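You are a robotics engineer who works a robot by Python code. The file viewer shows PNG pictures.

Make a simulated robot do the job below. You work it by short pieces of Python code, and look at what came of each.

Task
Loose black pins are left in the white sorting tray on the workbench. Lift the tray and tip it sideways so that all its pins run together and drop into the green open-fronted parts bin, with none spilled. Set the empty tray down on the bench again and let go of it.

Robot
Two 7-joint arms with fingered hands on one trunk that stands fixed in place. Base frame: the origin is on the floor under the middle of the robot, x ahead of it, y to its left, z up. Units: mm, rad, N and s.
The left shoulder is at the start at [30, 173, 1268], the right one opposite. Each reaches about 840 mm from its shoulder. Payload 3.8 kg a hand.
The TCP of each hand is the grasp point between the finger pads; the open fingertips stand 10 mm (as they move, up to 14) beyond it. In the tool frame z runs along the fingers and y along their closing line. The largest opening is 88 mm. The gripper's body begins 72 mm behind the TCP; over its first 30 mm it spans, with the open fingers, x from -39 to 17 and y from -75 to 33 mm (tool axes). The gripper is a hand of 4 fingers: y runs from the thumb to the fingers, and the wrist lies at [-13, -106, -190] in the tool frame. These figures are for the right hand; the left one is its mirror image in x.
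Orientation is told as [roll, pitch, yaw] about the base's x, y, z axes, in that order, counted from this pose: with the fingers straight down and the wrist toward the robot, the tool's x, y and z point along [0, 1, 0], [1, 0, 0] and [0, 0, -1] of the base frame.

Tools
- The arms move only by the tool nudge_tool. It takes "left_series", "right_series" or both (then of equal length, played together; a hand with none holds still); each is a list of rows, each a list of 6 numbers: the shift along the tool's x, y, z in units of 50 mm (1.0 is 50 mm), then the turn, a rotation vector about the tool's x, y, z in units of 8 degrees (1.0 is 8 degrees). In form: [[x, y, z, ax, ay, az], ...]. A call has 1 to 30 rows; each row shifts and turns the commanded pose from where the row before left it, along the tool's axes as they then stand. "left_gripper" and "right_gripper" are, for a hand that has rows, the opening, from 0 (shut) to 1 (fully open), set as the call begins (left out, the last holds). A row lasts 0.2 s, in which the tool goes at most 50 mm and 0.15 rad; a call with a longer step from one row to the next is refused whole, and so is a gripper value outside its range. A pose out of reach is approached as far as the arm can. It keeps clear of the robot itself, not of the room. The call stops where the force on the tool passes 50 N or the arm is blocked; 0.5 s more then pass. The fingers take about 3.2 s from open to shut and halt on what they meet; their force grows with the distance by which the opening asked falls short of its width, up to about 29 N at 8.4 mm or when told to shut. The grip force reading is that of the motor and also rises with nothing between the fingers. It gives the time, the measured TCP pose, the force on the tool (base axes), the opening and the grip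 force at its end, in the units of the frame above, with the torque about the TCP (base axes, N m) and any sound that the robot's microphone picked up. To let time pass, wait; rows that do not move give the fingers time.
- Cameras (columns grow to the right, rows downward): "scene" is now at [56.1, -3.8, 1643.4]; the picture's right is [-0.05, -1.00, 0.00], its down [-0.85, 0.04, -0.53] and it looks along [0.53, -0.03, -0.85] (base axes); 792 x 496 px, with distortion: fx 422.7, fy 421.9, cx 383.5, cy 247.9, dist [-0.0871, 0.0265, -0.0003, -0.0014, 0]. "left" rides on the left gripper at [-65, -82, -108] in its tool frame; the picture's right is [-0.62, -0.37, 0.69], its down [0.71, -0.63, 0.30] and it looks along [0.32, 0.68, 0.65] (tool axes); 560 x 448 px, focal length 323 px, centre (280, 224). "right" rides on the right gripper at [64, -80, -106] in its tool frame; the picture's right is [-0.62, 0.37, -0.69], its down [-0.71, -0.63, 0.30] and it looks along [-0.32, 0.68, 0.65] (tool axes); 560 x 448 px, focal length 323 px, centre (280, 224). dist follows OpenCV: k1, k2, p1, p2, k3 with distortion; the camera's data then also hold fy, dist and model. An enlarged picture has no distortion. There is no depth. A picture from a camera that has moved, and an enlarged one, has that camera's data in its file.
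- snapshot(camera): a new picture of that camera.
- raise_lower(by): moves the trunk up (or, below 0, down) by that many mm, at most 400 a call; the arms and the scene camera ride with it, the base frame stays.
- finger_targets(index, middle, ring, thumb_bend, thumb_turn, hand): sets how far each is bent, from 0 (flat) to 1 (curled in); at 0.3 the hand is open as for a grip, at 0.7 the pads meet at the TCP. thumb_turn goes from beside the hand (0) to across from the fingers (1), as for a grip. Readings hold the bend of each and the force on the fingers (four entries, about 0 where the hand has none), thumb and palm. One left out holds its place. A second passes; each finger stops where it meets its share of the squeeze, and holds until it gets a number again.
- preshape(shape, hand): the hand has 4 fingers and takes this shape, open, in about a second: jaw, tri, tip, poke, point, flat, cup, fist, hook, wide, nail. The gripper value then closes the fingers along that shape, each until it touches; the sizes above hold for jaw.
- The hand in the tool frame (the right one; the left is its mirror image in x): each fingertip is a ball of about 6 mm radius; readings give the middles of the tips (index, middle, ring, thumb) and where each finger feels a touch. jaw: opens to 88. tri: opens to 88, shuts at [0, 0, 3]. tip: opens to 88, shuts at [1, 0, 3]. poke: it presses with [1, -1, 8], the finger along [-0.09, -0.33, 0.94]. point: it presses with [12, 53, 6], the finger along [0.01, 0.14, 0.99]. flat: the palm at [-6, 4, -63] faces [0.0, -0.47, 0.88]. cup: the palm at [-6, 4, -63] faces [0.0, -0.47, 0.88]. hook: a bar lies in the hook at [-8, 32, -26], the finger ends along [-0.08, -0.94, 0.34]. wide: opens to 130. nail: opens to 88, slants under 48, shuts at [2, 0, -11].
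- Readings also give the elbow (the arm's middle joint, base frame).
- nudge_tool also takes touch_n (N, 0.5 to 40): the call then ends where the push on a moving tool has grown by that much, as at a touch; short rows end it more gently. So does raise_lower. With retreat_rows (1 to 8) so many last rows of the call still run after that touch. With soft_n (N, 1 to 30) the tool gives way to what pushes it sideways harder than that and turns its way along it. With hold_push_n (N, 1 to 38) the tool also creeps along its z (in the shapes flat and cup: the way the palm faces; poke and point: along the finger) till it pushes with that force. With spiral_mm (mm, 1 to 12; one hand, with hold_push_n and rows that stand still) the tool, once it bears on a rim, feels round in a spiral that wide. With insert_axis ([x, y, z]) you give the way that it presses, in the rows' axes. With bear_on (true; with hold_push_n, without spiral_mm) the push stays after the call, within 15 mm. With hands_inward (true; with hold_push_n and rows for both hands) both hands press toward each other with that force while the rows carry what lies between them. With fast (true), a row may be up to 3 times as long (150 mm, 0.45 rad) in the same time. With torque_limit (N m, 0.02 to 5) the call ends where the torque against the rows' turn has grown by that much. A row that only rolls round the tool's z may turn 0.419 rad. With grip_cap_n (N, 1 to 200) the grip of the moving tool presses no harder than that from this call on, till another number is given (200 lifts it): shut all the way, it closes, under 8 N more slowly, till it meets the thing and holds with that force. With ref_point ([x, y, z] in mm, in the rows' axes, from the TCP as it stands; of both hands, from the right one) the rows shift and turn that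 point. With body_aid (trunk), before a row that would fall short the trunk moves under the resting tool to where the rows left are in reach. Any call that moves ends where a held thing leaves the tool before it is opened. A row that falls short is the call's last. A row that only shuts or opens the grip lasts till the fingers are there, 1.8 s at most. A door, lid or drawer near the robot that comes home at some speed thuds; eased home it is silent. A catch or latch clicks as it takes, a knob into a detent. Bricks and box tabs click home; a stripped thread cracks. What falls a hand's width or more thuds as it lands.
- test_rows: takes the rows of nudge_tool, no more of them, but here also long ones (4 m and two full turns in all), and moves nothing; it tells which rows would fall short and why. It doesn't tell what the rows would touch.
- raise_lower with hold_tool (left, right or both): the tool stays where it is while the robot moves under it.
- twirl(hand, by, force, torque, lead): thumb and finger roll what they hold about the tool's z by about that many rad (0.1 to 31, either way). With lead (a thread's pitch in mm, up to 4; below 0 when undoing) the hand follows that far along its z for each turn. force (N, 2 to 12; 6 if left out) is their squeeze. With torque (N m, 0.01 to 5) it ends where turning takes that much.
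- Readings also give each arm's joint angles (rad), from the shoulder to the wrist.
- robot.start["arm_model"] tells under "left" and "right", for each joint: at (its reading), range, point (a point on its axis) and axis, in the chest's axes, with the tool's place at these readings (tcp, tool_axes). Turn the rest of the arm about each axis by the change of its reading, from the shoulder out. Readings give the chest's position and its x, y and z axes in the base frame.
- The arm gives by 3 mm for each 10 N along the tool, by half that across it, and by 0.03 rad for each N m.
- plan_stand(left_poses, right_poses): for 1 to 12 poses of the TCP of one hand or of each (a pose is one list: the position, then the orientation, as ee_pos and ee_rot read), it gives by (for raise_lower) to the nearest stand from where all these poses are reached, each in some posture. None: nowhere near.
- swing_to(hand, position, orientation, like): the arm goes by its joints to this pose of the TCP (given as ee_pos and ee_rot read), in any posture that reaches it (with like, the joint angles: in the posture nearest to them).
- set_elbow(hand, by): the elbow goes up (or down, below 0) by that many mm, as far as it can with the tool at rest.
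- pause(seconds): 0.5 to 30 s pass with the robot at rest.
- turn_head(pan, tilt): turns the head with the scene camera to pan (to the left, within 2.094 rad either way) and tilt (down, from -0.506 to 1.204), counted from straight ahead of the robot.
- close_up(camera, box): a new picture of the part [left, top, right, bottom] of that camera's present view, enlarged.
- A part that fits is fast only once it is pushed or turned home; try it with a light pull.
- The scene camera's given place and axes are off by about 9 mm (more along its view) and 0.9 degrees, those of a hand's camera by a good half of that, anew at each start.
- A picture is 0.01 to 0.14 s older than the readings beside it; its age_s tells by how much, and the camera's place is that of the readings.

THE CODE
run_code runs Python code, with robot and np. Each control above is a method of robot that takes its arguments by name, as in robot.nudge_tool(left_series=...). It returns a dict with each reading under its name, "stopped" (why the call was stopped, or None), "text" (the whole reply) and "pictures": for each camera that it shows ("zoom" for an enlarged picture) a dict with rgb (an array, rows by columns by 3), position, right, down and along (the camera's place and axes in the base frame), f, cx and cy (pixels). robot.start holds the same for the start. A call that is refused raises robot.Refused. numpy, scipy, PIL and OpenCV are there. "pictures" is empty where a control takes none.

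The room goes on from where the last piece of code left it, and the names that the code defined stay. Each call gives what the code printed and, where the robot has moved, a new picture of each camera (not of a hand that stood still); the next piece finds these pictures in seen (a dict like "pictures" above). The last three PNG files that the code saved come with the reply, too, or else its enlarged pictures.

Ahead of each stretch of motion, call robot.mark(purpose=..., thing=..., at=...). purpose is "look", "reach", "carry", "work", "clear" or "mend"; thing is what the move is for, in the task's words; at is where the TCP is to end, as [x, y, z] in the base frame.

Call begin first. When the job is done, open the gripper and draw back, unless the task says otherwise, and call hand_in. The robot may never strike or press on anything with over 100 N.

Request:
begin()

```text
The code runs in /workdir/runs/start0.
time: 0.0
left_ee_pos: [590.5, 162.9, 1233.3]
left_ee_rot: [0.001, 0.0, -0.002]
left_contact_force: [-0.1, 0.4, -0.5]
left_torque: [0.0, 0.02, 0.03]
left_opening: 87.5
left_grip_force: 0.1
left_shape: jaw
left_bend: [0.3, 0.3, 0.3, 0.3, 0.97]
left_finger forces: [0.1, 0.1, 0.1, 0.0, 0.0, 0.0]
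left_fingertips: [[-4.6, 49.2, 2.3], [9.2, 49.6, 3.6], [22.9, 50.1, 0.0], [-0.5, -50.0, 0.6]]
left_joint angles: [-0.243, 0.494, -0.18, 1.618, -0.606, 0.471, 0.459]
left_elbow: [211.0, 227.3, 1530.0]
right_ee_pos: [452.5, -385.3, 1190.2]
right_ee_rot: [0.0, 0.0, 0.001]
right_contact_force: [-0.1, -0.3, 0.1]
right_torque: [0.02, -0.02, 0.0]
right_opening: 87.2
right_grip_force: 0.1
right_shape: jaw
right_bend: [0.3, 0.3, 0.3, 0.3, 0.97]
right_finger forces: [0.0, 0.0, 0.0, 0.0, 0.0, 0.0]
right_fingertips: [[4.5, 48.9, 2.2], [-9.1, 49.8, 2.5], [-23.0, 49.6, 0.0], [-0.3, -50.2, 0.9]]
right_joint angles: [0.728, 0.173, 0.257, 1.963, -0.002, 0.29, -0.609]
right_elbow: [103.8, -331.9, 1544.0]
trunk travel left (down, up): [-274.0, 316.0]
chest position: [0.7, 0.7, 1267.8]
chest axes: [[1.0, 0.0, -0.0003], [0.0, 1.0, 0.0001], [0.0003, -0.0001, 1.0]]
head pan, tilt: [-0.049, 1.012]
at 0 s; pictures: scene, right, left
```

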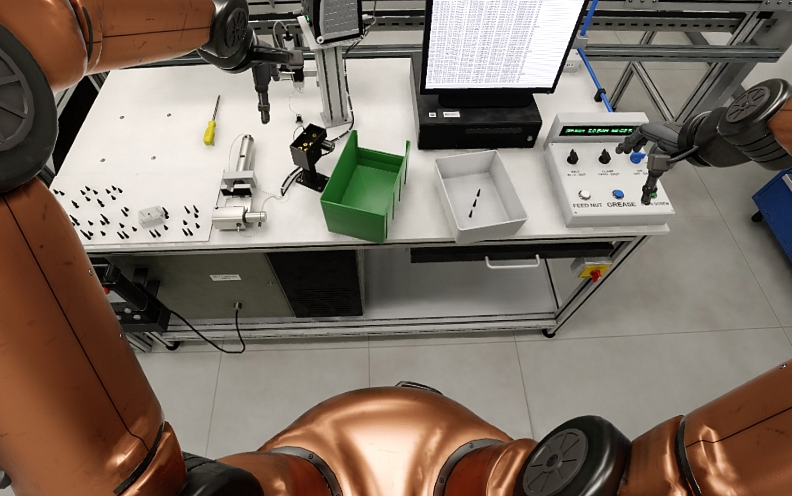

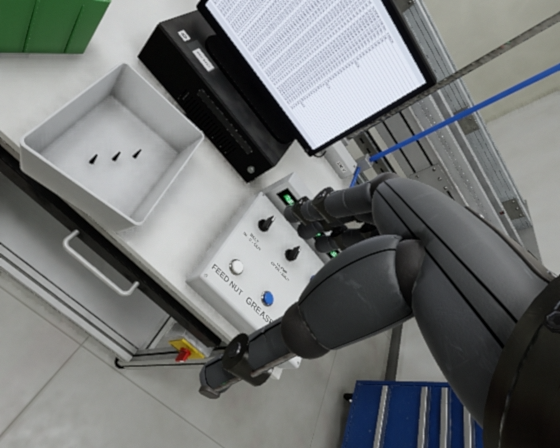

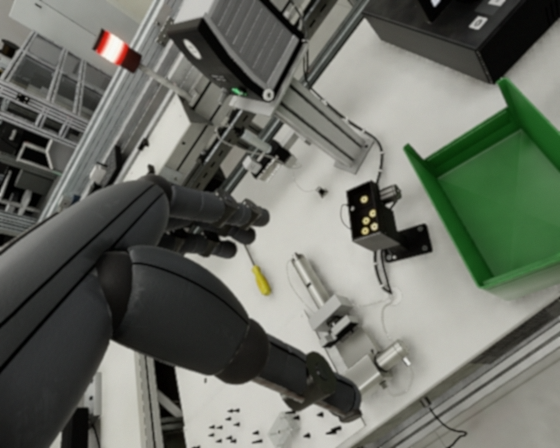

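```python
import json
print(robot.start.keys())
for k,v in robot.start['pictures'].items():
    print(k,{a:(b if a!='rgb' else b.shape) for a,b in v.items()})
print(json.dumps(robot.start['arm_model'],default=lambda o:o.tolist()))
z1=robot.close_up(camera='scene',box=[410,130,560,260])
z2=robot.close_up(camera='scene',box=[295,115,445,255])
z3=robot.close_up(camera='right',box=[0,40,230,250])
for z in (z1,z2,z3):
    print({a:(b if a!='rgb' else b.shape) for a,b in z['pictures']['zoom'].items()})
```

```text
dict_keys(['stopped', 'text', 'time', 'left_ee_pos', 'left_ee_rot', 'left_contact_force', 'left_torque', 'left_opening', 'left_grip_force', 'left_shape', 'left_bend', 'left_finger forces', 'left_fingertips', 'left_joint angles', 'left_elbow', 'right_ee_pos', 'right_ee_rot', 'right_contact_force', 'right_torque', 'right_opening', 'right_grip_force', 'right_shape', 'right_bend', 'right_finger forces', 'right_fingertips', 'right_joint angles', 'right_elbow', 'trunk travel left (down, up)', 'chest position', 'chest axes', 'head pan, tilt', 'pictures', 'arm_model'])
scene {'position': array([  56.1,   -3.8, 1643.4]), 'right': array([-0.0486, -0.9988,  0.    ]), 'down': array([-0.8472,  0.0413, -0.5297]), 'along': array([ 0.529 , -0.0257, -0.8482]), 'f': 422.7, 'cx': 383.5, 'cy': 247.9, 'fy': 421.9, 'dist': array([-0.0871,  0.0265, -0.0003, -0.0014,  0.    ]), 'model': 'radial', 'age_s': 0.047, 'rgb': (496, 792, 3)}
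right {'position': array([ 371.9, -322.6, 1296.8]), 'right': array([ 0.3692, -0.6196,  0.6927]), 'down': array([-0.6292, -0.7152, -0.3042]), 'along': array([ 0.6839, -0.3235, -0.6539]), 'f': 323.1, 'cx': 280.0, 'cy': 224.0, 'age_s': 0.028, 'rgb': (448, 560, 3)}
left {'position': array([ 509.3,   97.3, 1340.1]), 'right': array([-0.3688, -0.619 , -0.6934]), 'down': array([-0.6293,  0.7153, -0.3038]), 'along': array([ 0.6841,  0.3243, -0.6533]), 'f': 323.1, 'cx': 280.0, 'cy': 224.0, 'age_s': 0.042, 'rgb': (448, 560, 3)}
{"left": {"at": [-0.24225, 0.4941, -0.17907, 1.61705, -0.6058, 0.47194, 0.4592], "range": [[-2.25147, 2.25147], [-1.46608, 2.05949], [-2.56563, 2.56563], [0.03491, 2.56563], [-2.86234, 2.86234], [-2.00713, 2.00713], [-3.00197, 3.00197]], "point": [[29.7, 119.3, -148.3], [29.7, 173.5, 0.3], [74.2, 192.4, 84.0], [209.4, 229.6, 264.4], [309.2, 217.0, 250.0], [483.6, 176.2, 155.8], [525.7, 176.2, 99.9]], "axis": [[-0.0002, 0.343, 0.9394], [0.2399, 0.9119, -0.3329], [-0.4602, -0.1951, -0.8662], [0.0838, 0.9617, -0.2611], [-0.8617, 0.2016, 0.4658], [0.3539, 0.8964, 0.2668], [-0.6021, 0.0001, 0.7985]], "slides": [false, false, false, false, false, false, false], "tcp": [589.6, 163.6, -34.0], "tool_axes": [[0.0, 1.0, -0.0001], [1.0, 0.0, 0.0003], [0.0003, -0.0001, -1.0]]}, "right": {"at": [0.72867, 0.17314, 0.25639, 1.96332, -0.00209, 0.28938, -0.60895], "range": [[-2.25147, 2.25147], [-1.46608, 2.05949], [-2.56563, 2.56563], [0.03491, 2.56563], [-2.86234, 2.86234], [-2.00713, 2.00713], [-3.00197, 3.00197]], "point": [[29.7, -119.2, -148.3], [29.7, -173.4, 0.3], [42.1, -216.4, 86.0], [102.2, -329.8, 275.0], [191.1, -364.9, 240.4], [345.7, -397.9, 114.0], [387.8, -397.9, 58.1]], "axis": [[0.0002, 0.3428, -0.9394], [0.6658, 0.7009, 0.256], [0.1282, -0.4454, 0.8861], [0.4577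, 0.8192, 0.3456], [0.7638, -0.1633, -0.6244], [0.4567, 0.8204, 0.3441], [0.6019, -0.0001, -0.7986]], "slides": [false, false, false, false, false, false, false], "tcp": [451.6, -385.3, -75.8], "tool_axes": [[0.0, 1.0, -0.0002], [1.0, 0.0, 0.0001], [0.0001, -0.0002, -1.0]]}}
{'position': array([  56.1,   -3.8, 1643.4]), 'right': array([-0.0486, -0.9988,  0.    ]), 'down': array([-0.8472,  0.0413, -0.5297]), 'along': array([ 0.529 , -0.0257, -0.8482]), 'f': 1582.3, 'cx': 8.2, 'cy': 451.9, 'age_s': 0.047, 'rgb': (498, 792, 3)}
{'position': array([  56.1,   -3.8, 1643.4]), 'right': array([-0.0486, -0.9988,  0.    ]), 'down': array([-0.8472,  0.0413, -0.5297]), 'along': array([ 0.529 , -0.0257, -0.8482]), 'f': 1485.7, 'cx': 443.6, 'cy': 473.1, 'age_s': 0.047, 'rgb': (498, 792, 3)}
{'position': array([ 371.9, -322.6, 1296.8]), 'right': array([ 0.3692, -0.6196,  0.6927]), 'down': array([-0.6292, -0.7152, -0.3042]), 'along': array([ 0.6839, -0.3235, -0.6539]), 'f': 689.2, 'cx': 597.3, 'cy': 392.5, 'age_s': 0.028, 'rgb': (448, 560, 3)}
at 0 s; pictures: 002_zoom.png, 003_zoom.png, 004_zoom.png
```

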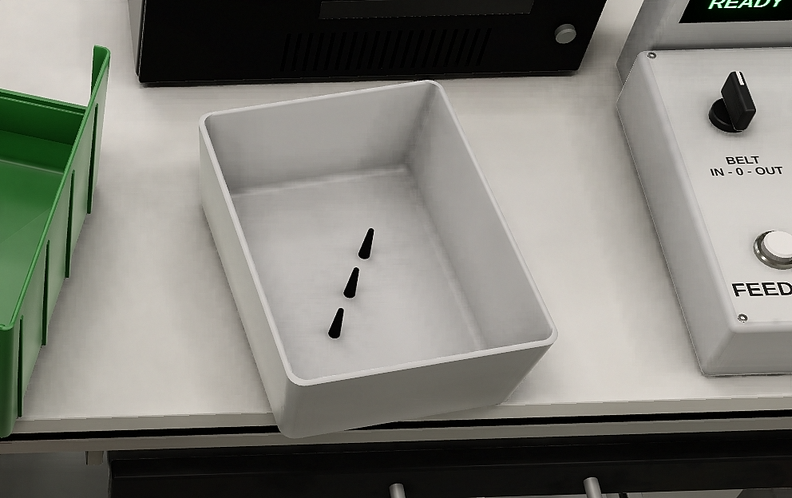

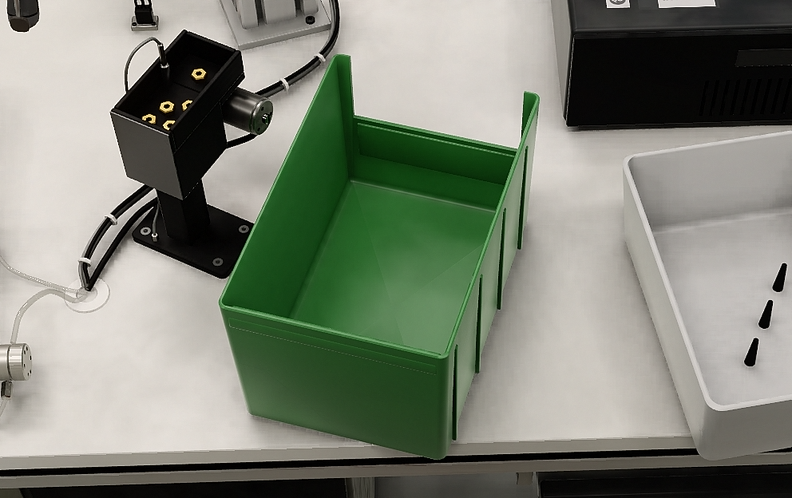

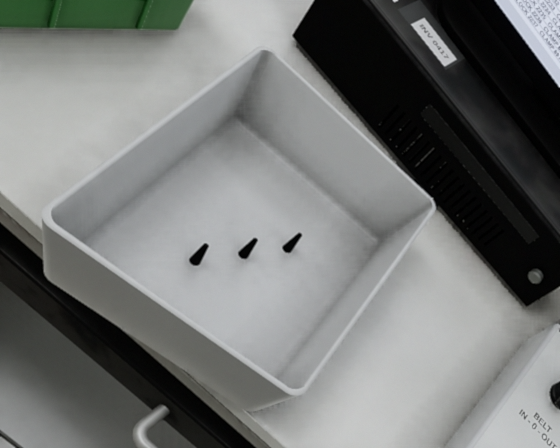

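```python
Z1,Z2,Z3=[z['pictures']['zoom'] for z in (z1,z2,z3)]
import cv2
def ray(p,u,v):
    if 'dist' in p and p['dist'] is not None:
        K=np.array([[p['f'],0,p['cx']],[0,p.get('fy',p['f']),p['cy']],[0,0,1]])
        x,y=cv2.undistortPoints(np.array([[[u,v]]],float),K,np.array(p['dist'],float))[0,0]
    else:
        x=(u-p['cx'])/p['f'];y=(v-p['cy'])/p['f']
    d=np.array(p['along'])+x*np.array(p['right'])+y*np.array(p['down'])
    return np.array(p['position'],float),d/np.linalg.norm(d)
def tri(*obs):
    A=np.zeros((3,3));b=np.zeros(3);rs=[ray(*o) for o in obs]
    for o,d in rs:
        M=np.eye(3)-np.outer(d,d);A+=M;b+=M@o
    X=np.linalg.solve(A,b)
    return X.round(1),[round(float(np.linalg.norm(np.cross(X-o,d))),1) for o,d in rs]
def onz(p,u,v,z):
    o,d=ray(p,u,v);return (o+d*(z-o[2])/d[2]).round(1)
def proj(p,X):
    X=np.asarray(X,float)-np.array(p['position']);c=np.array([X@np.array(p['right']),X@np.array(p['down']),X@np.array(p['along'])])
    x,y=c[0]/c[2],c[1]/c[2]
    if 'dist' in p:
        k1,k2,p1,p2,k3=p['dist'];r2=x*x+y*y;s=1+k1*r2+k2*r2*r2
        x,y=x*s+2*p1*x*y+p2*(r2+2*x*x),y*s+p1*(r2+2*y*y)+2*p2*x*y
    return np.array([p['cx']+p['f']*x,p['cy']+p.get('fy',p['f'])*y])
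for n,a,b in [('FL',(203,116),(263,48)),('FR',(436,80),(435,205)),('NR',(558,341),(297,395)),('NL',(294,385),(45,213)),
 ('b1',(336,333),(196,260)),('b2',(350,294),(245,254)),('b3',(365,254),(289,248)),('t1',(341,310),(207,244)),('t2',(356,269),(256,239)),('t3',(372,230),(301,235)),
 ('NLbot',(285,437),(46,277)),('PC L',(141,85),(294,38)),('PC R',(577,73),(527,304)),('PCbtn',(566,34),(536,277))]:
    print(n,tri((Z1,*a),(Z3,*b)))
z4=robot.close_up(camera='left',box=[380,60,560,320]);Z4=z4['pictures']['zoom']
z5=robot.close_up(camera='scene',box=[280,0,620,260]);Z5=z5['pictures']['zoom']
```

```text
FL (array([ 764.9, -162.9,  898.2]), [2.3, 2.3])
FR (array([ 780.8, -313.7,  907.8]), [1.4, 1.4])
NR (array([ 583.1, -346.9,  901.5]), [3.7, 3.7])
NL (array([ 568.7, -193.7,  887.3]), [3.0, 3.0])
b1 (array([ 646.1, -241.3,  828.3]), [2.2, 2.2])
b2 (array([ 676.8, -255.4,  828.4]), [2.2, 2.2])
b3 (array([ 705.5, -269.5,  832.4]), [1.8, 1.8])
t1 (array([ 647.1, -240.7,  851. ]), [2.0, 2.0])
t2 (array([ 676.4, -254.8,  853.3]), [1.3, 1.3])
t3 (array([ 705.1, -269.6,  855.8]), [0.9, 0.9])
NLbot (array([ 577.1, -201.1,  813.8]), [1.0, 1.0])
PC L (array([ 865.7, -137.5,  828.6]), [0.5, 0.5])
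PC R (array([ 822.6, -427. ,  870.7]), [0.9, 0.9])
PCbtn (array([ 829.1, -412.5,  897.1]), [1.5, 1.5])
at 0 s; pictures: 005_zoom.png, 006_zoom.png
```

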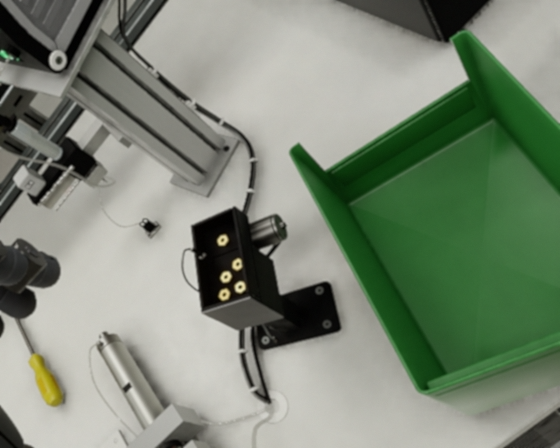

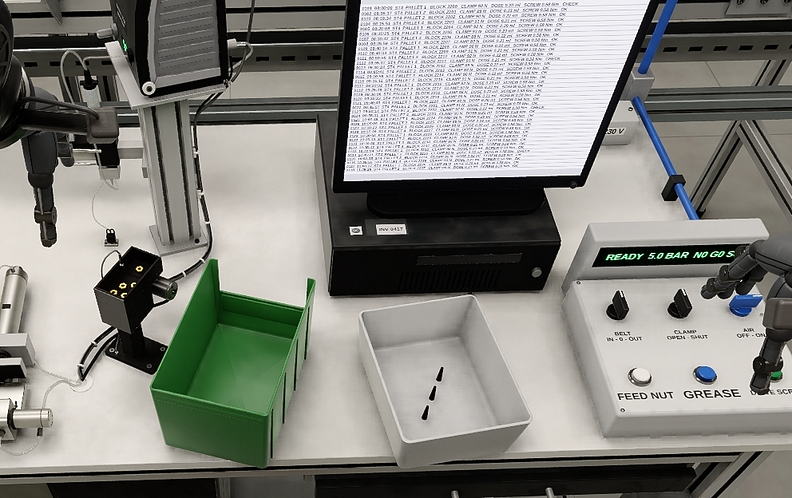

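```python
from scipy.spatial.transform import Rotation as Rot
from PIL import Image, ImageDraw
R0=np.array([[0,1,0],[1,0,0],[0,0,-1.]]).T
def Rm(rpy): return Rot.from_euler('xyz',rpy).as_matrix()@R0
def rpy(R): return Rot.from_matrix(R@R0.T).as_euler('xyz')
S=robot.start
def tips(S,h): return np.array(S[h+'_ee_pos'])+np.array(S[h+'_fingertips'])@Rm(S[h+'_ee_rot']).T
def draw(p,pts,name,lines=None,col=(255,0,0)):
    im=Image.fromarray(p['rgb']).copy();d=ImageDraw.Draw(im)
    for X in pts:
        u,v=proj(p,X);d.ellipse([u-2,v-2,u+2,v+2],outline=col)
    for L in (lines or []):
        d.line([tuple(proj(p,X)) for X in L],fill=(0,120,255))
    im.save(name)
Z6=robot.close_up(camera='scene',box=[600,120,720,215])['pictures']['zoom']
Z7=robot.close_up(camera='scene',box=[220,40,340,135])['pictures']['zoom']
Z8=robot.close_up(camera='right',box=[160,160,400,420])['pictures']['zoom']
draw(Z6,tips(S,'right'),'a.png');draw(Z7,tips(S,'left'),'b.png');draw(Z8,tips(S,'right'),'c.png')
```

```text
at 0 s; pictures: a.png, b.png, c.png
```

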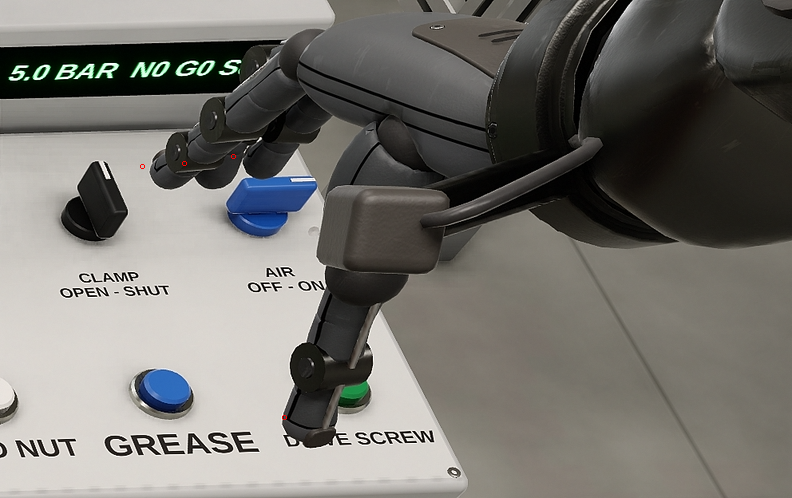

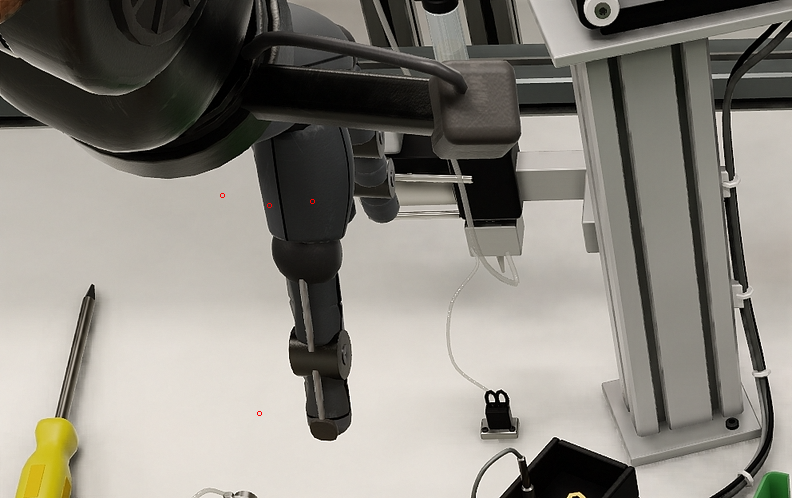

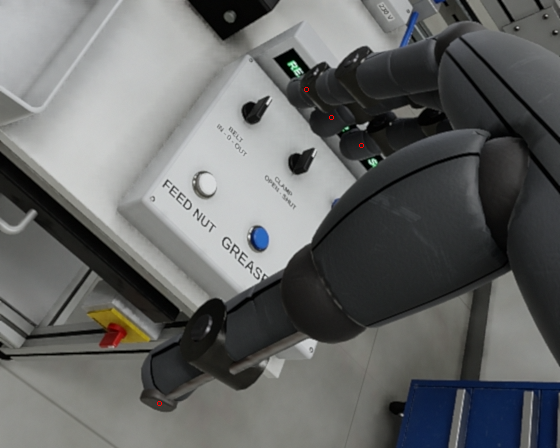

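```python
from scipy.optimize import least_squares
PL=S['pictures']['left'];PR=S['pictures']['right'];PS=S['pictures']['scene']
def corr(p,c):
    q=dict(p);R=Rot.from_rotvec(c[3:6]).as_matrix()
    q['position']=np.array(p['position'])+c[:3]
    for k in('right','down','along'):q[k]=R@np.array(p[k])
    return q
tR=tips(S,'right');tL=tips(S,'left')
known=[(0,Z6,tR[0],(169,173)),(0,Z6,tR[1],(214,172)),(0,Z6,tR[2],(263,163)),(0,Z6,tR[3],(305,425)),(0,Z7,tL[0],(380,205)),(0,Z7,tL[3],(327,418)),
(1,Z8,tR[0],(301,93)),(1,Z8,tR[1],(324,121)),(1,Z8,tR[2],(355,145)),(1,Z8,tR[3],(167,378)),
(2,PL,tL[0],(260,215)),(2,PL,tL[1],(245,235)),(2,PL,tL[2],(226,249)),(2,PL,tL[3],(345,397))]
pts={'FL':[(0,Z1,(203,116)),(1,Z3,(263,48))],'FR':[(0,Z1,(436,81)),(1,Z3,(435,205))],'NR':[(0,Z1,(557,341)),(1,Z3,(297,395))],'NL':[(0,Z1,(294,384)),(1,Z3,(45,213))],
't1':[(0,Z1,(340,310)),(1,Z3,(206,245))],'t2':[(0,Z1,(356,269)),(1,Z3,(255,240))],'t3':[(0,Z1,(371,230)),(1,Z3,(300,235))],
'PCL':[(0,Z1,(141,85)),(1,Z3,(294,38)),(2,Z4,(447,41))],'btn':[(0,Z1,(566,34)),(1,Z3,(536,277))],
'blue':[(0,Z6,(165,386)),(1,Z8,(260,238))],'scr':[(0,Z1,(743,318)),(1,Z8,(152,199))],'scr2':[(0,Z1,(652,55)),(1,Z8,(251,60))],'white':[(0,Z1,(781,245)),(1,Z8,(207,184))],
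'bFL':[(0,Z2,(342,56)),(2,Z4,(296,148))],'bFR':[(0,Z2,(531,93)),(2,Z4,(462,34))],'bNL':[(0,Z2,(221,303)),(2,Z4,(421,397))],
'n1':[(0,Z2,(199,73)),(2,Z4,(222,240))],'n2':[(0,Z2,(167,106)),(2,Z4,(226,277))],'s1':[(0,Z2,(217,261)),(2,Z4,(327,324))],'s2':[(0,Z2,(244,229)),(2,Z4,(319,290))],'s3':[(0,Z2,(146,232)),(2,Z4,(265,340))],
'bfloor':[(0,Z2,(350,181)),(2,Z4,(349,204))]}
names=list(pts);X0=np.array([tri(*[(p,*uv) for c,p,uv in pts[n]])[0] for n in names])
def res(x):
    C=x[:18].reshape(3,6);X=dict(zip(names,x[18:].reshape(-1,3)));r=[]
    for i,(sp,sr) in enumerate([(7,.011),(4,.006),(4,.006)]): r+=list(C[i,:3]/sp)+list(C[i,3:]/sr)
    for c,p,Xk,uv in known:
        d=np.linalg.norm(Xk-p['position']);r+=list((proj(corr(p,C[c]),Xk)-uv)/(p['f']*1.2/d))
    for n in names:
        for c,p,uv in pts[n]: r+=list((proj(corr(p,C[c]),X[n])-uv)/1.5)
    for g in (['FL','FR','NR','NL'],['t1','t2','t3'],['bFL','bFR','bNL'],['s1','s2','s3']):
        z=np.array([X[n][2] for n in g]);r+=list((z-z.mean())/1.0)
    return np.array(r)
sol=least_squares(res,np.r_[np.zeros(18),X0.ravel()],x_scale='jac')
C=sol.x[:18].reshape(3,6);XX=dict(zip(names,sol.x[18:].reshape(-1,3)))
np.set_printoptions(suppress=True,precision=3,linewidth=150)
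print(C,sol.cost,np.abs(sol.fun).max())
for n in names:print(n,XX[n].round(1))
```

```text
[[-9.434  4.729 12.596  0.007  0.003  0.016]
 [-6.1    3.094  7.306 -0.001 -0.    -0.002]
 [ 0.931 -1.568 -0.18  -0.001  0.005 -0.   ]] 22.959472131360652 1.8265114210273192
FL [ 791.  -148.2  871.8]
FR [ 819.  -310.7  871.4]
NR [ 600.7 -345.9  871.4]
NL [ 576.5 -182.8  871. ]
t1 [ 664.7 -231.4  822.4]
t2 [ 697.6 -246.7  822.5]
t3 [ 730.8 -262.   822.5]
PCL [ 896.8 -121.3  799.1]
btn [ 890.5 -423.8  842.7]
blue [ 674.2 -593.1  865.5]
scr [ 628.1 -475.7  850.5]
scr2 [ 859.4 -475.8  850.2]
white [ 680.1 -512.4  857.1]
bFL [840.5  50.8 930. ]
bFR [799.8 -78.4 929.9]
bNL [625.7 126.  930. ]
n1 [831.  150.  927.5]
n2 [798.  169.5 929.6]
s1 [761.1 149.6 809.4]
s2 [792.1 131.3 809.3]
s3 [792.2 204.5 809.3]
bfloor [838.8  51.9 807.5]
at 0 s; pictures: none, as the robot has not moved
```

```python
from scipy.spatial.transform import Slerp
D=np.pi/180
def Rz(a):return Rot.from_euler('z',a).as_matrix()
def rows_from(poses,p,R):
    out=[]
    for q,Q in poses:
        out.append(list(R.T@(q-p)/50)+list(Rot.from_matrix(R.T@Q).as_rotvec()/(8*D)));p,R=q,Q
    return [[float(v) for v in r] for r in out]
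def line(p,R,q,Q,n,ease=True):
    rv=Rot.from_matrix(R.T@Q).as_rotvec();out=[]
    for i in range(1,n+1):
        s=i/n
        if ease:s=s*s*(3-2*s)
        out.append((p+(q-p)*s,R@Rot.from_rotvec(rv*s).as_matrix()))
    return out
def pose(r,h='right'):return np.array(r[h+'_ee_pos'],float),Rm(r[h+'_ee_rot'])
cS=lambda p:corr(p,C[0])
for n,uv in [('bNR',(447,358)),('bNL',(221,303)),('bFL',(337,55)),('bFR',(539,95))]:print(n,onz(cS(Z2),*uv,930))
for n,uv in [('binNRbot',(443,459)),('binNLbot',(250,413)),('edge',(20,453)),('edge',(680,436))]:print(n,onz(cS(Z2),*uv,800))
print('monitor',tri((cS(PS),420,94),(corr(PR,C[1]),197,6)),tri((cS(PS),555,92),(corr(PR,C[1]),311,156)))
yaw0=8.5*D
# tray frame: origin at the middle of the near rim, X along the long side, Y left, Z up
def trayR(yaw,tilt,az=62*D):
    ax=np.array([-np.sin(az),np.cos(az),0]);return Rz(yaw)@Rot.from_rotvec(ax*tilt).as_matrix()
lipT=np.array([218,80,0.]);gripT=np.array([2,0,-42.])
p0,Rr0=pose(S)
g=np.array([590,-264,829.]);Rg=Rz(yaw0)@R0
for yawp in (25,45,60):
    poses=[(g+[0,0,100],Rg),(g,Rg),(g+[0,0,170],Rg)]
    for t,z in [(30,1020),(60,990),(90,965),(110,950),(125,945),(140,945)]:
        T=trayR(yawp*D,t*D);poses.append((np.array([715,0,z])+T@(gripT-lipT),T@R0))
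    print(yawp,[ (q.round(),(q+Q@[-13,-106,-190]).round()) for q,Q in poses[3:]])
    print(robot.test_rows(right_series=rows_from(poses,p0,Rr0))['text'])
```

```text
bNR [578.5 -13.7 930. ]
bNL [625.9 124.8 930. ]
bFL [842.3  54.  930. ]
bFR [797.8 -84.  930. ]
binNRbot [588.7 -10.7 800. ]
binNLbot [631.6 122.3 800. ]
edge [604.4 278.8 800. ]
edge [ 601.3 -174.2  800. ]
monitor (array([ 991.5, -124.2,  916.7]), [0.5, 0.5]) (array([ 971.4, -486.4,  932.6]), [0.6, 0.6])
25 [(array([ 553., -162., 1070.]), array([ 468., -115., 1265.])), (array([ 556., -114., 1118.]), array([ 475.,   24., 1266.])), (array([ 560.,  -34., 1137.]), array([ 482.,  160., 1198.])), (array([ 563.,   27., 1126.]), array([ 486.,  231., 1119.])), (array([ 565.,   72., 1110.]), array([ 488.,  267., 1051.])), (array([ 568.,  113., 1088.]), array([489., 286., 982.]))]
right hand would fall short: row 7, 8, 9 (row 7: the arm is stretched; short by 4.0 mm and 0.017 rad; no clear posture reaches the last pose from here; with body_aid the robot looks for a place from which the rows are in reach)
right fingertips at the last pose, as now bent (base frame): [[607.0, 88.0, 1073.0], [615.0, 96.0, 1081.0], [622.0, 107.0, 1087.0], [524.0, 132.0, 1105.0]]
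45 [(array([ 618., -207., 1070.]), array([ 522., -193., 1265.])), (array([ 604., -162., 1118.]), array([ 481.,  -59., 1266.])), (array([ 581.,  -85., 1137.]), array([ 442.,   71., 1198.])), (array([ 563.,  -26., 1126.]), array([ 421.,  139., 1119.])), (array([ 550.,   17., 1110.]), array([ 410.,  174., 1051.])), (array([ 538.,   55., 1088.]), array([405., 192., 982.]))]
every row is in reach
right fingertips at the last pose, as now bent (base frame): [[583.0, 46.0, 1073.0], [588.0, 56.0, 1081.0], [591.0, 69.0, 1087.0], [490.0, 59.0, 1105.0]]
60 [(array([ 675., -225., 1070.]), array([ 579., -236., 1265.])), (array([ 650., -185., 1118.]), array([ 505., -118., 1266.])), (array([ 607., -117., 1137.]), array([ 432.,   -2., 1198.])), (array([ 575.,  -65., 1126.]), array([ 395.,   58., 1119.])), (array([ 551.,  -27., 1110.]), array([ 376.,   89., 1051.])), (array([ 530.,    8., 1088.]), array([366., 105., 982.]))]
every row is in reach
right fingertips at the last pose, as now bent (base frame): [[576.0, 10.0, 1073.0], [578.0, 22.0, 1081.0], [577.0, 35.0, 1087.0], [483.0, -1.0, 1105.0]]
at 0 s; pictures: scene
```

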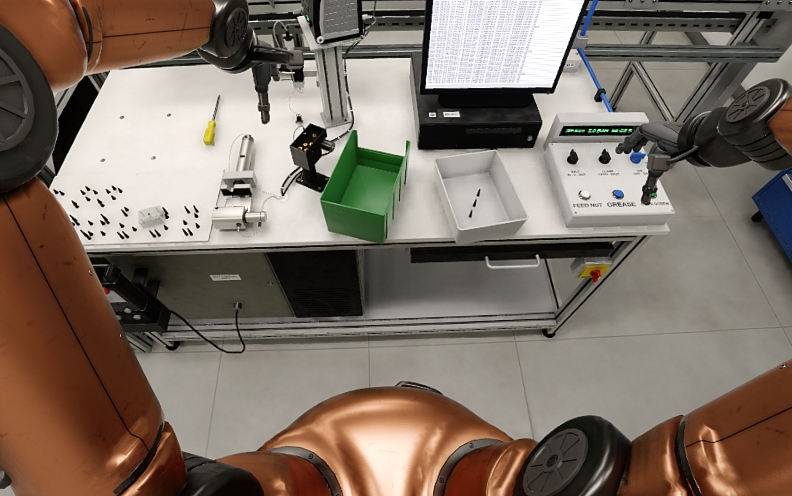

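```python
def show(r):
    for k in ('stopped','time','right_ee_pos','right_ee_rot','right_contact_force','right_torque','right_opening','right_grip_force','right_finger forces','right_fingertips','right_joint angles','right_elbow','chest position','left_ee_pos'):print(k,r.get(k))
cmd=[p0,Rr0]
def go(poses,**kw):
    r=robot.nudge_tool(right_series=rows_from(poses,*cmd),**kw)
    cmd[:]=poses[-1] if not r['stopped'] else pose(r)
    return r
robot.mark(purpose='reach',thing='white sorting tray',at=[590,-264,829])
r=go(line(*cmd,g+[0,0,85],Rg,11),right_gripper=0.6);show(r)
```

```text
stopped None
time 2.7
right_ee_pos [589.4, -262.3, 915.3]
right_ee_rot [0.0, 0.001, 0.145]
right_contact_force [0.4, -0.2, -0.2]
right_torque [-0.01, 0.0, -0.05]
right_opening 52.1
right_grip_force 0.0
right_finger forces [0.0, 0.0, 0.1, 0.0, 0.0, 0.0]
right_fingertips [[5.4, 31.6, 3.8], [-9.2, 31.8, 2.4], [-23.3, 32.5, 0.1], [1.0, -32.9, 1.8]]
right_joint angles [0.353, 1.073, 0.009, 1.515, -0.131, -0.122, -0.478]
right_elbow [313.9, -311.8, 1347.3]
chest position [0.6, 0.6, 1267.8]
left_ee_pos [590.3, 163.0, 1233.5]
at 3 s; pictures: scene, right
```

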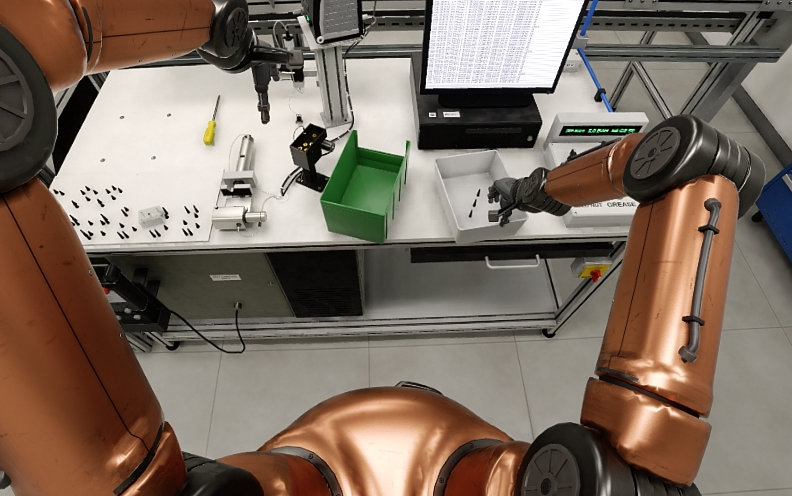

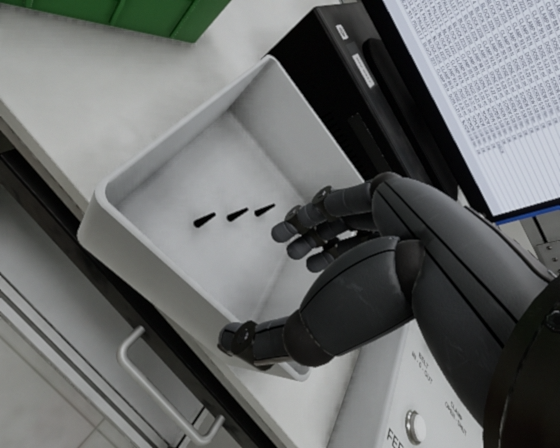

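```python
P1=seen['right'];r1=r
Z9=robot.close_up(camera='right',box=[60,30,330,270])['pictures']['zoom']
Z10=robot.close_up(camera='right',box=[190,170,380,400])['pictures']['zoom']
def camR(p):return np.array([p['right'],p['down'],p['along']]).T
def corrR(p,c):
    M=camR(p)@camR(PR).T;return corr(p,np.r_[M@c[:3],M@c[3:]])
for z,n in((Z9,'a.png'),(Z10,'b.png')):
    draw(corrR(z,C[1]),[XX[k] for k in('FL','FR','NR','NL','t1','t2','t3','PCL')]+list(tips(r1,'right')),n)
    print({k:proj(corrR(z,C[1]),XX[k]).round() for k in('FL','FR','NR','NL','t1','t2','t3','PCL')})
```

```text
{'FL': array([422.,  51.]), 'FR': array([599., 294.]), 'NR': array([484., 655.]), 'NL': array([101., 300.]), 't1': array([316., 343.]), 't2': array([377., 334.]), 't3': array([427., 327.]), 'PCL': array([402.,  60.])}
{'FL': array([ 253., -219.]), 'FR': array([437.,  34.]), 'NR': array([317., 411.]), 'NL': array([-82.,  41.]), 't1': array([142.,  85.]), 't2': array([206.,  76.]), 't3': array([258.,  68.]), 'PCL': array([ 232., -210.])}
at 3 s; pictures: a.png, b.png
```

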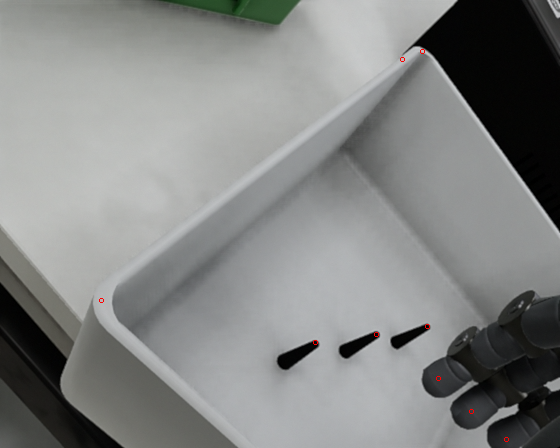

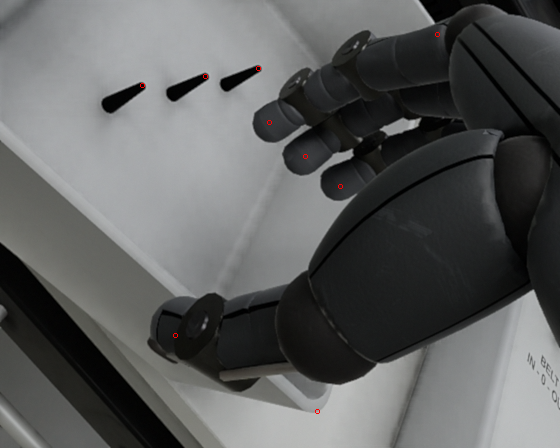

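```python
c9=corrR(Z9,C[1]);c10=corrR(Z10,C[1]);c1=cS(Z1)
def tf(X):return (Rz(yaw0).T@(X-np.array([590,-264,871]))).round(1)
for n,c,uvs in [('near out',c9,[(110,336),(170,391),(233,447)]),('near in',c9,[(125,327),(190,387),(254,446)]),('near out',c10,[(0,147),(80,219),(148,281),(290,402)]),('near in',c10,[(0,124),(100,215),(185,291)]),
 ('left out',c9,[(125,267),(300,133),(400,56)]),('left in',c9,[(130,279),(300,145),(405,61)]),('far out',c9,[(450,80),(555,227)]),('right out',c10,[(333,392)]),
 ('S near out',c1,[(310,385),(540,347)]),('S left out',c1,[(202,135),(284,364)]),('S right out',c1,[(447,93),(555,325)]),('S far out',c1,[(220,110),(420,81)])]:
    print(n,[tf(onz(c,*uv,871)) for uv in uvs])
print(tri((c1,336,333),(c9,284,361),(corr(Z3,C[1]),196,260)),tri((c1,365,254),(c9,397,342),(corr(Z3,C[1]),289,248)))
print('NL bottom',[tf(onz(c9,62,385,z)) for z in(795,800,805)],'FL floor',tf(onz(c9,342,149,803)))
```

```text
near out [array([-6.9, 74.3,  0. ]), array([-7. , 54.2,  0. ]), array([-6.7, 31.6,  0. ])]
near in [array([-2.2, 73.7,  0. ]), array([-2.2, 51.3,  0. ]), array([-2.2, 27. ,  0. ])]
near out [array([-7.4, 50.5,  0. ]), array([-7.3, 22. ,  0. ]), array([-7.4, -5.1,  0. ]), array([ -5.5, -70.4,   0. ])]
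near in [array([-2.8, 54.5,  0. ]), array([-2.5, 18.2,  0. ]), array([ -1.9, -17.1,   0. ])]
left out [array([10.5, 85.4,  0. ]), array([102.8,  87.2,   0. ]), array([196.4,  89. ,   0. ])]
left in [array([ 9. , 82.3,  0. ]), array([98.4, 83.8,  0. ]), array([197.5,  86. ,   0. ])]
far out [array([223.6,  65.9,   0. ]), array([224.3, -31.9,   0. ])]
right out [array([  7.9, -87.1,   0. ])]
S near out [array([-5.4, 73.8,  0. ]), array([ -4.3, -71. ,   0. ])]
S left out [array([202. ,  88.2,   0. ]), array([12.3, 84.9,  0. ])]
S right out [array([208.2, -84. ,   0. ]), array([  9.7, -85.9,   0. ])]
S far out [array([221.7,  70.8,   0. ]), array([222.3, -69.6,   0. ])]
(array([ 663.7, -231.9,  798.5]), [0.7, 1.0, 0.7]) (array([ 731.3, -262.3,  797.5]), [0.7, 0.1, 0.6])
NL bottom [array([  5.5,  74.9, -76. ]), array([  3.5,  74.7, -71. ]), array([  1.5,  74.6, -66. ])] FL floor [203.6  75.8 -68. ]
at 3 s; pictures: none, as the robot has not moved
```

```python
def Ry(a):return Rot.from_euler('y',a).as_matrix()
g=np.array([589.5,-262.5,827.]);Rg=Rz(yaw0)@Ry(-7*D)@R0
robot.mark(purpose='reach',thing='white sorting tray',at=g.tolist())
r=go(line(*cmd,g,Rg,7));show(r)
if not r['stopped'] and np.linalg.norm(r['right_contact_force'])<3:
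    r=go([(g,Rg)]*3,right_gripper=0.0);print(r['text'])
```

```text
stopped None
time 4.7
right_ee_pos [589.1, -263.0, 827.9]
right_ee_rot [0.003, -0.118, 0.144]
right_contact_force [0.6, -0.3, -0.2]
right_torque [0.03, -0.04, 0.01]
right_opening 52.1
right_grip_force 0.0
right_finger forces [0.0, 0.1, 0.0, 0.0, 0.0, 0.0]
right_fingertips [[5.4, 31.6, 3.8], [-9.2, 31.8, 2.4], [-23.3, 32.5, 0.1], [1.0, -32.9, 1.8]]
right_joint angles [0.534, 1.321, 0.143, 1.384, -0.305, -0.318, -0.508]
right_elbow [310.5, -338.5, 1256.6]
chest position [0.7, 0.8, 1267.8]
left_ee_pos [590.4, 163.1, 1233.4]
time: 8.0
left_ee_pos: [590.6, 163.0, 1233.3]
left_ee_rot: [0.001, 0.0, -0.002]
left_contact_force: [-1.0, 1.0, 0.0]
left_mean force: [0.09, 0.1, -0.13]
left_torque: [-0.01, 0.0, 0.0]
left_opening: 87.5
left_grip_force: 0.1
left_shape: jaw
left_bend: [0.3, 0.3, 0.3, 0.3, 0.97]
left_finger forces: [0.0, 0.0, 0.0, 0.1, 0.0, 0.1]
left_fingertips: [[-4.6, 49.2, 2.3], [9.2, 49.6, 3.6], [22.9, 50.1, 0.0], [-0.5, -50.0, 0.6]]
left_joint angles: [-0.243, 0.494, -0.18, 1.618, -0.606, 0.473, 0.459]
left_elbow: [210.3, 230.5, 1531.1]
right_ee_pos: [589.6, -263.4, 828.5]
right_ee_rot: [0.003, -0.118, 0.146]
right_contact_force: [0.5, 0.9, 0.3]
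right_mean force: [-0.02, 0.15, 0.02]
right_torque: [-0.02, 0.0, 0.06]
right_opening: 0.0
right_grip_force: 29.3
right_shape: jaw
right_bend: [0.7, 0.72, 0.71, 0.67, 1.0]
right_finger forces: [18.3, 5.9, 4.3, 0.0, 28.4, 0.1]
right_fingertips: [[5.4, 0.8, 3.3], [-9.7, 0.7, 2.3], [-22.7, 0.5, 0.7], [0.7, -8.5, 1.4]]
right_touch: [[4.7, -1.5, 3.1], [-9.3, -2.3, 2.2], [-22.8, -2.9, 1.4], [0.9, -5.4, 2.1]]
right_joint angles: [0.536, 1.318, 0.145, 1.388, -0.307, -0.319, -0.508]
right_elbow: [307.6, -339.6, 1257.4]
right joints allow a turn about the tool's z of: [2.094, -1.222]
trunk travel left (down, up): [-274.0, 316.0]
chest position: [0.9, 0.7, 1267.8]
chest axes: [[1.0, 0.0, -0.0004], [0.0, 1.0, 0.0001], [0.0004, -0.0001, 1.0]]
head pan, tilt: [-0.049, 1.012]
at 8 s; pictures: scene, right
```

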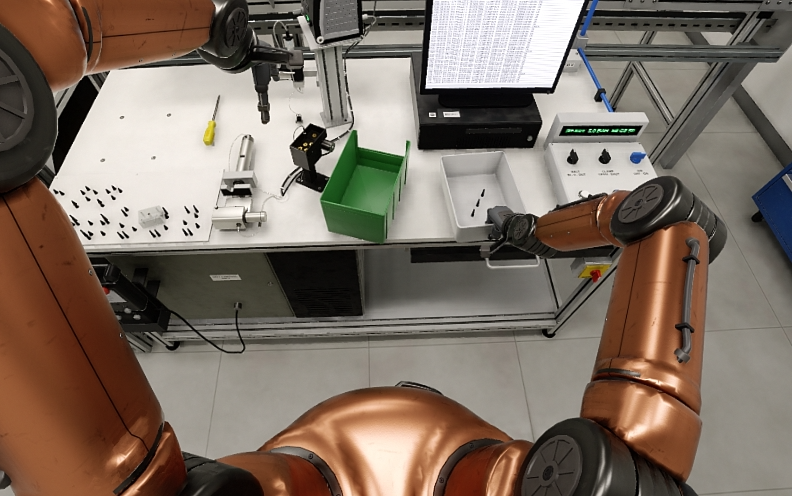

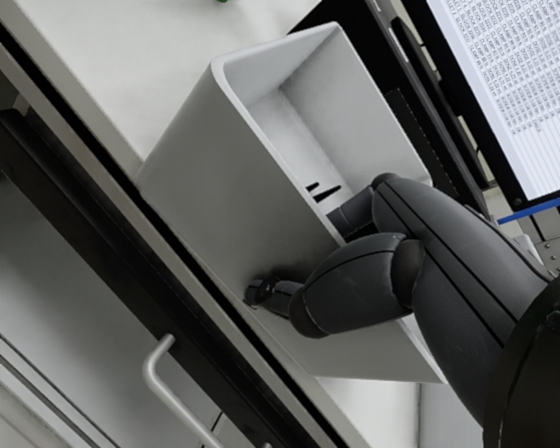

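```python
P2=seen['right'];r2=r;S2=seen['scene']
robot.mark(purpose='carry',thing='white sorting tray',at=(g+[0,0,90]).tolist())
r=go(line(*cmd,g+[0,0,90],Rg,9));print(r['text'])
```

```text
time: 10.2
left_ee_pos: [590.6, 163.0, 1233.3]
left_ee_rot: [0.001, 0.0, -0.002]
left_contact_force: [-0.1, -0.3, -0.3]
left_torque: [0.01, 0.0, -0.02]
left_opening: 87.5
left_grip_force: 0.1
left_shape: jaw
left_bend: [0.3, 0.3, 0.3, 0.3, 0.97]
left_finger forces: [0.0, 0.1, 0.1, 0.0, 0.0, 0.0]
left_fingertips: [[-4.6, 49.2, 2.3], [9.2, 49.6, 3.6], [22.9, 50.1, 0.0], [-0.5, -50.0, 0.6]]
left_joint angles: [-0.243, 0.494, -0.18, 1.618, -0.606, 0.473, 0.459]
left_elbow: [210.3, 230.5, 1531.1]
right_ee_pos: [588.9, -263.7, 919.8]
right_ee_rot: [0.003, -0.116, 0.144]
right_contact_force: [0.0, 1.0, -2.3]
right_torque: [0.02, 0.22, -0.03]
right_opening: 0.0
right_grip_force: 28.9
right_shape: jaw
right_bend: [0.7, 0.72, 0.72, 0.67, 1.0]
right_finger forces: [21.6, 5.6, 3.9, 0.1, 31.0, 0.1]
right_fingertips: [[5.1, 1.8, 2.9], [-11.5, 1.1, 1.6], [-23.4, -1.4, -0.6], [0.7, -8.5, 1.4]]
right_touch: [[5.2, -1.4, 3.4], [-9.9, -3.1, 1.5], [-22.3, -3.8, -1.1], [0.8, -5.8, 2.6]]
right_joint angles: [0.456, 1.061, 0.108, 1.602, -0.218, -0.284, -0.489]
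right_elbow: [299.7, -336.7, 1344.7]
right joints allow a turn about the tool's z of: [2.443, -1.571]
trunk travel left (down, up): [-274.0, 316.0]
chest position: [0.9, 0.7, 1267.8]
chest axes: [[1.0, 0.0, -0.0005], [0.0, 1.0, 0.0001], [0.0005, -0.0001, 1.0]]
head pan, tilt: [-0.049, 1.012]
at 10 s; pictures: scene, right
```

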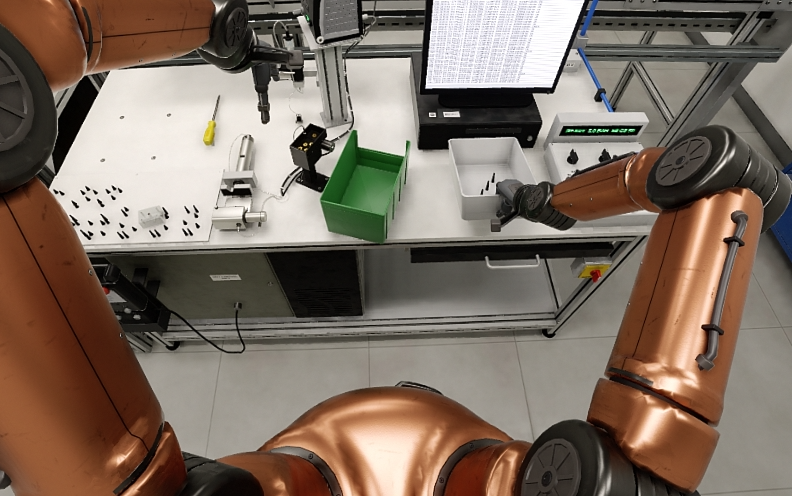

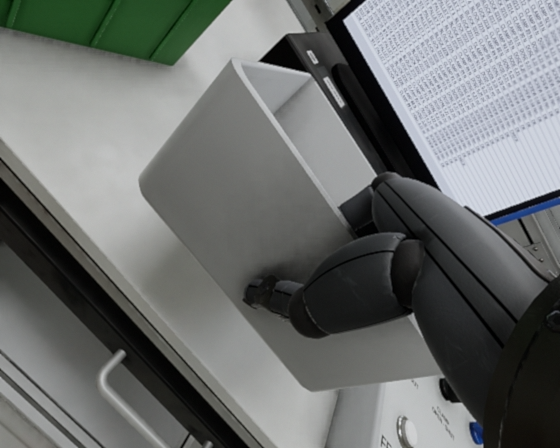

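```python
P3=seen['right'];r3=r;S3=seen['scene']
Z11=robot.close_up(camera='scene',box=[420,120,570,240])['pictures']['zoom']
Z12=robot.close_up(camera='right',box=[120,30,420,270])['pictures']['zoom']
```

```text
at 10 s; pictures: 023_zoom.png, 024_zoom.png
```

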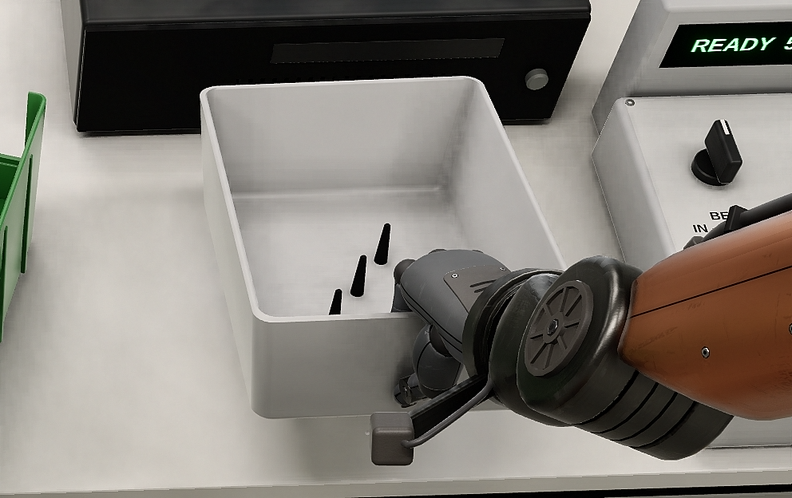

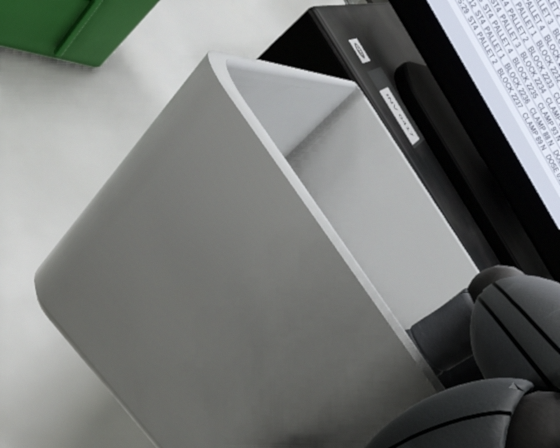

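```python
L,W,H=230.,86.3,76.
edges={'near':([0,-W,0],[0,W,0]),'far':([L,-W,0],[L,W,0]),'left':([0,W,0],[L,W,0]),'right':([0,-W,0],[L,-W,0])}
def fit_tray(obs,t0,T0,ptobs=()):
    def res(x):
        T=Rot.from_rotvec(x[3:]).as_matrix()@T0;t=t0+x[:3];r=[]
        for c,e,uvs in obs:
            a,b=[proj(c,t+T@np.array(q,float)) for q in edges[e]];n=np.array([-(b-a)[1],(b-a)[0]]);n/=np.linalg.norm(n)
            r+=[(np.array(uv)-a)@n for uv in uvs]
        for c,q,uv in ptobs:r+=list(proj(c,t+T@np.array(q,float))-uv)
        return np.r_[r,x[:3]/50,x[3:]/0.5]
    s=least_squares(res,np.zeros(6),x_scale=[1,1,1,.01,.01,.01]);print('res',s.fun.round(1))
    return t0+s.x[:3],Rot.from_rotvec(s.x[3:]).as_matrix()@T0
c11=cS(Z11);c12=corrR(Z12,C[1])
t,T=fit_tray([(c11,'near',[(275,322),(400,318)]),(c11,'far',[(220,86),(460,76)]),(c11,'left',[(202,105),(250,305)]),(c11,'right',[(486,92),(562,260)]),
 (c12,'near',[(223,90),(310,211),(400,343)]),(c12,'left',[(240,57),(340,78)]),(c12,'far',[(370,104),(473,260)])],np.array([595,-264,960.]),Ry(12*D))
print(t,Rot.from_matrix(T).as_euler('xyz',degrees=True))
p,R=pose(r3);tt,TT=R.T@(t-p),R.T@T
print('TCP in tray',T.T@(p-t))
box=np.array([[0,-W,0],[L,-W,0],[L,W,0],[0,W,0],[6,-W+6,-H],[L-6,-W+6,-H],[L-6,W-6,-H],[6,W-6,-H]])
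print(t+box@T.T)
def boxlines(t,T):
    B=t+box@T.T;return [B[[0,1,2,3,0]],B[[4,5,6,7,4]]]+[B[[i,i+4]] for i in range(4)]
draw(c11,[],'a.png',boxlines(t,T));draw(corrR(P3,C[1]),[],'b.png',boxlines(t,T))
```

```text
res [ 0.8  0.  -3.7 -2.9  0.9 -0.8 -2.3 -4.6 -0.3  2.2  0.9  3.2  1.1  2.8  5.3 -0.   0.   0.1 -0.   0.  -0. ]
[ 593.787 -263.201  966.285] [-0.752 12.18  -0.157]
TCP in tray [  5.032   0.097 -46.472]
[[ 593.788 -349.493  967.391]
 [ 818.61  -350.111  918.867]
 [ 818.607 -177.525  916.654]
 [ 593.785 -176.908  965.179]
 [ 583.618 -344.463  891.766]
 [ 796.71  -345.048  845.773]
 [ 796.707 -184.462  843.714]
 [ 583.614 -183.876  889.707]]
at 10 s; pictures: a.png, b.png
```

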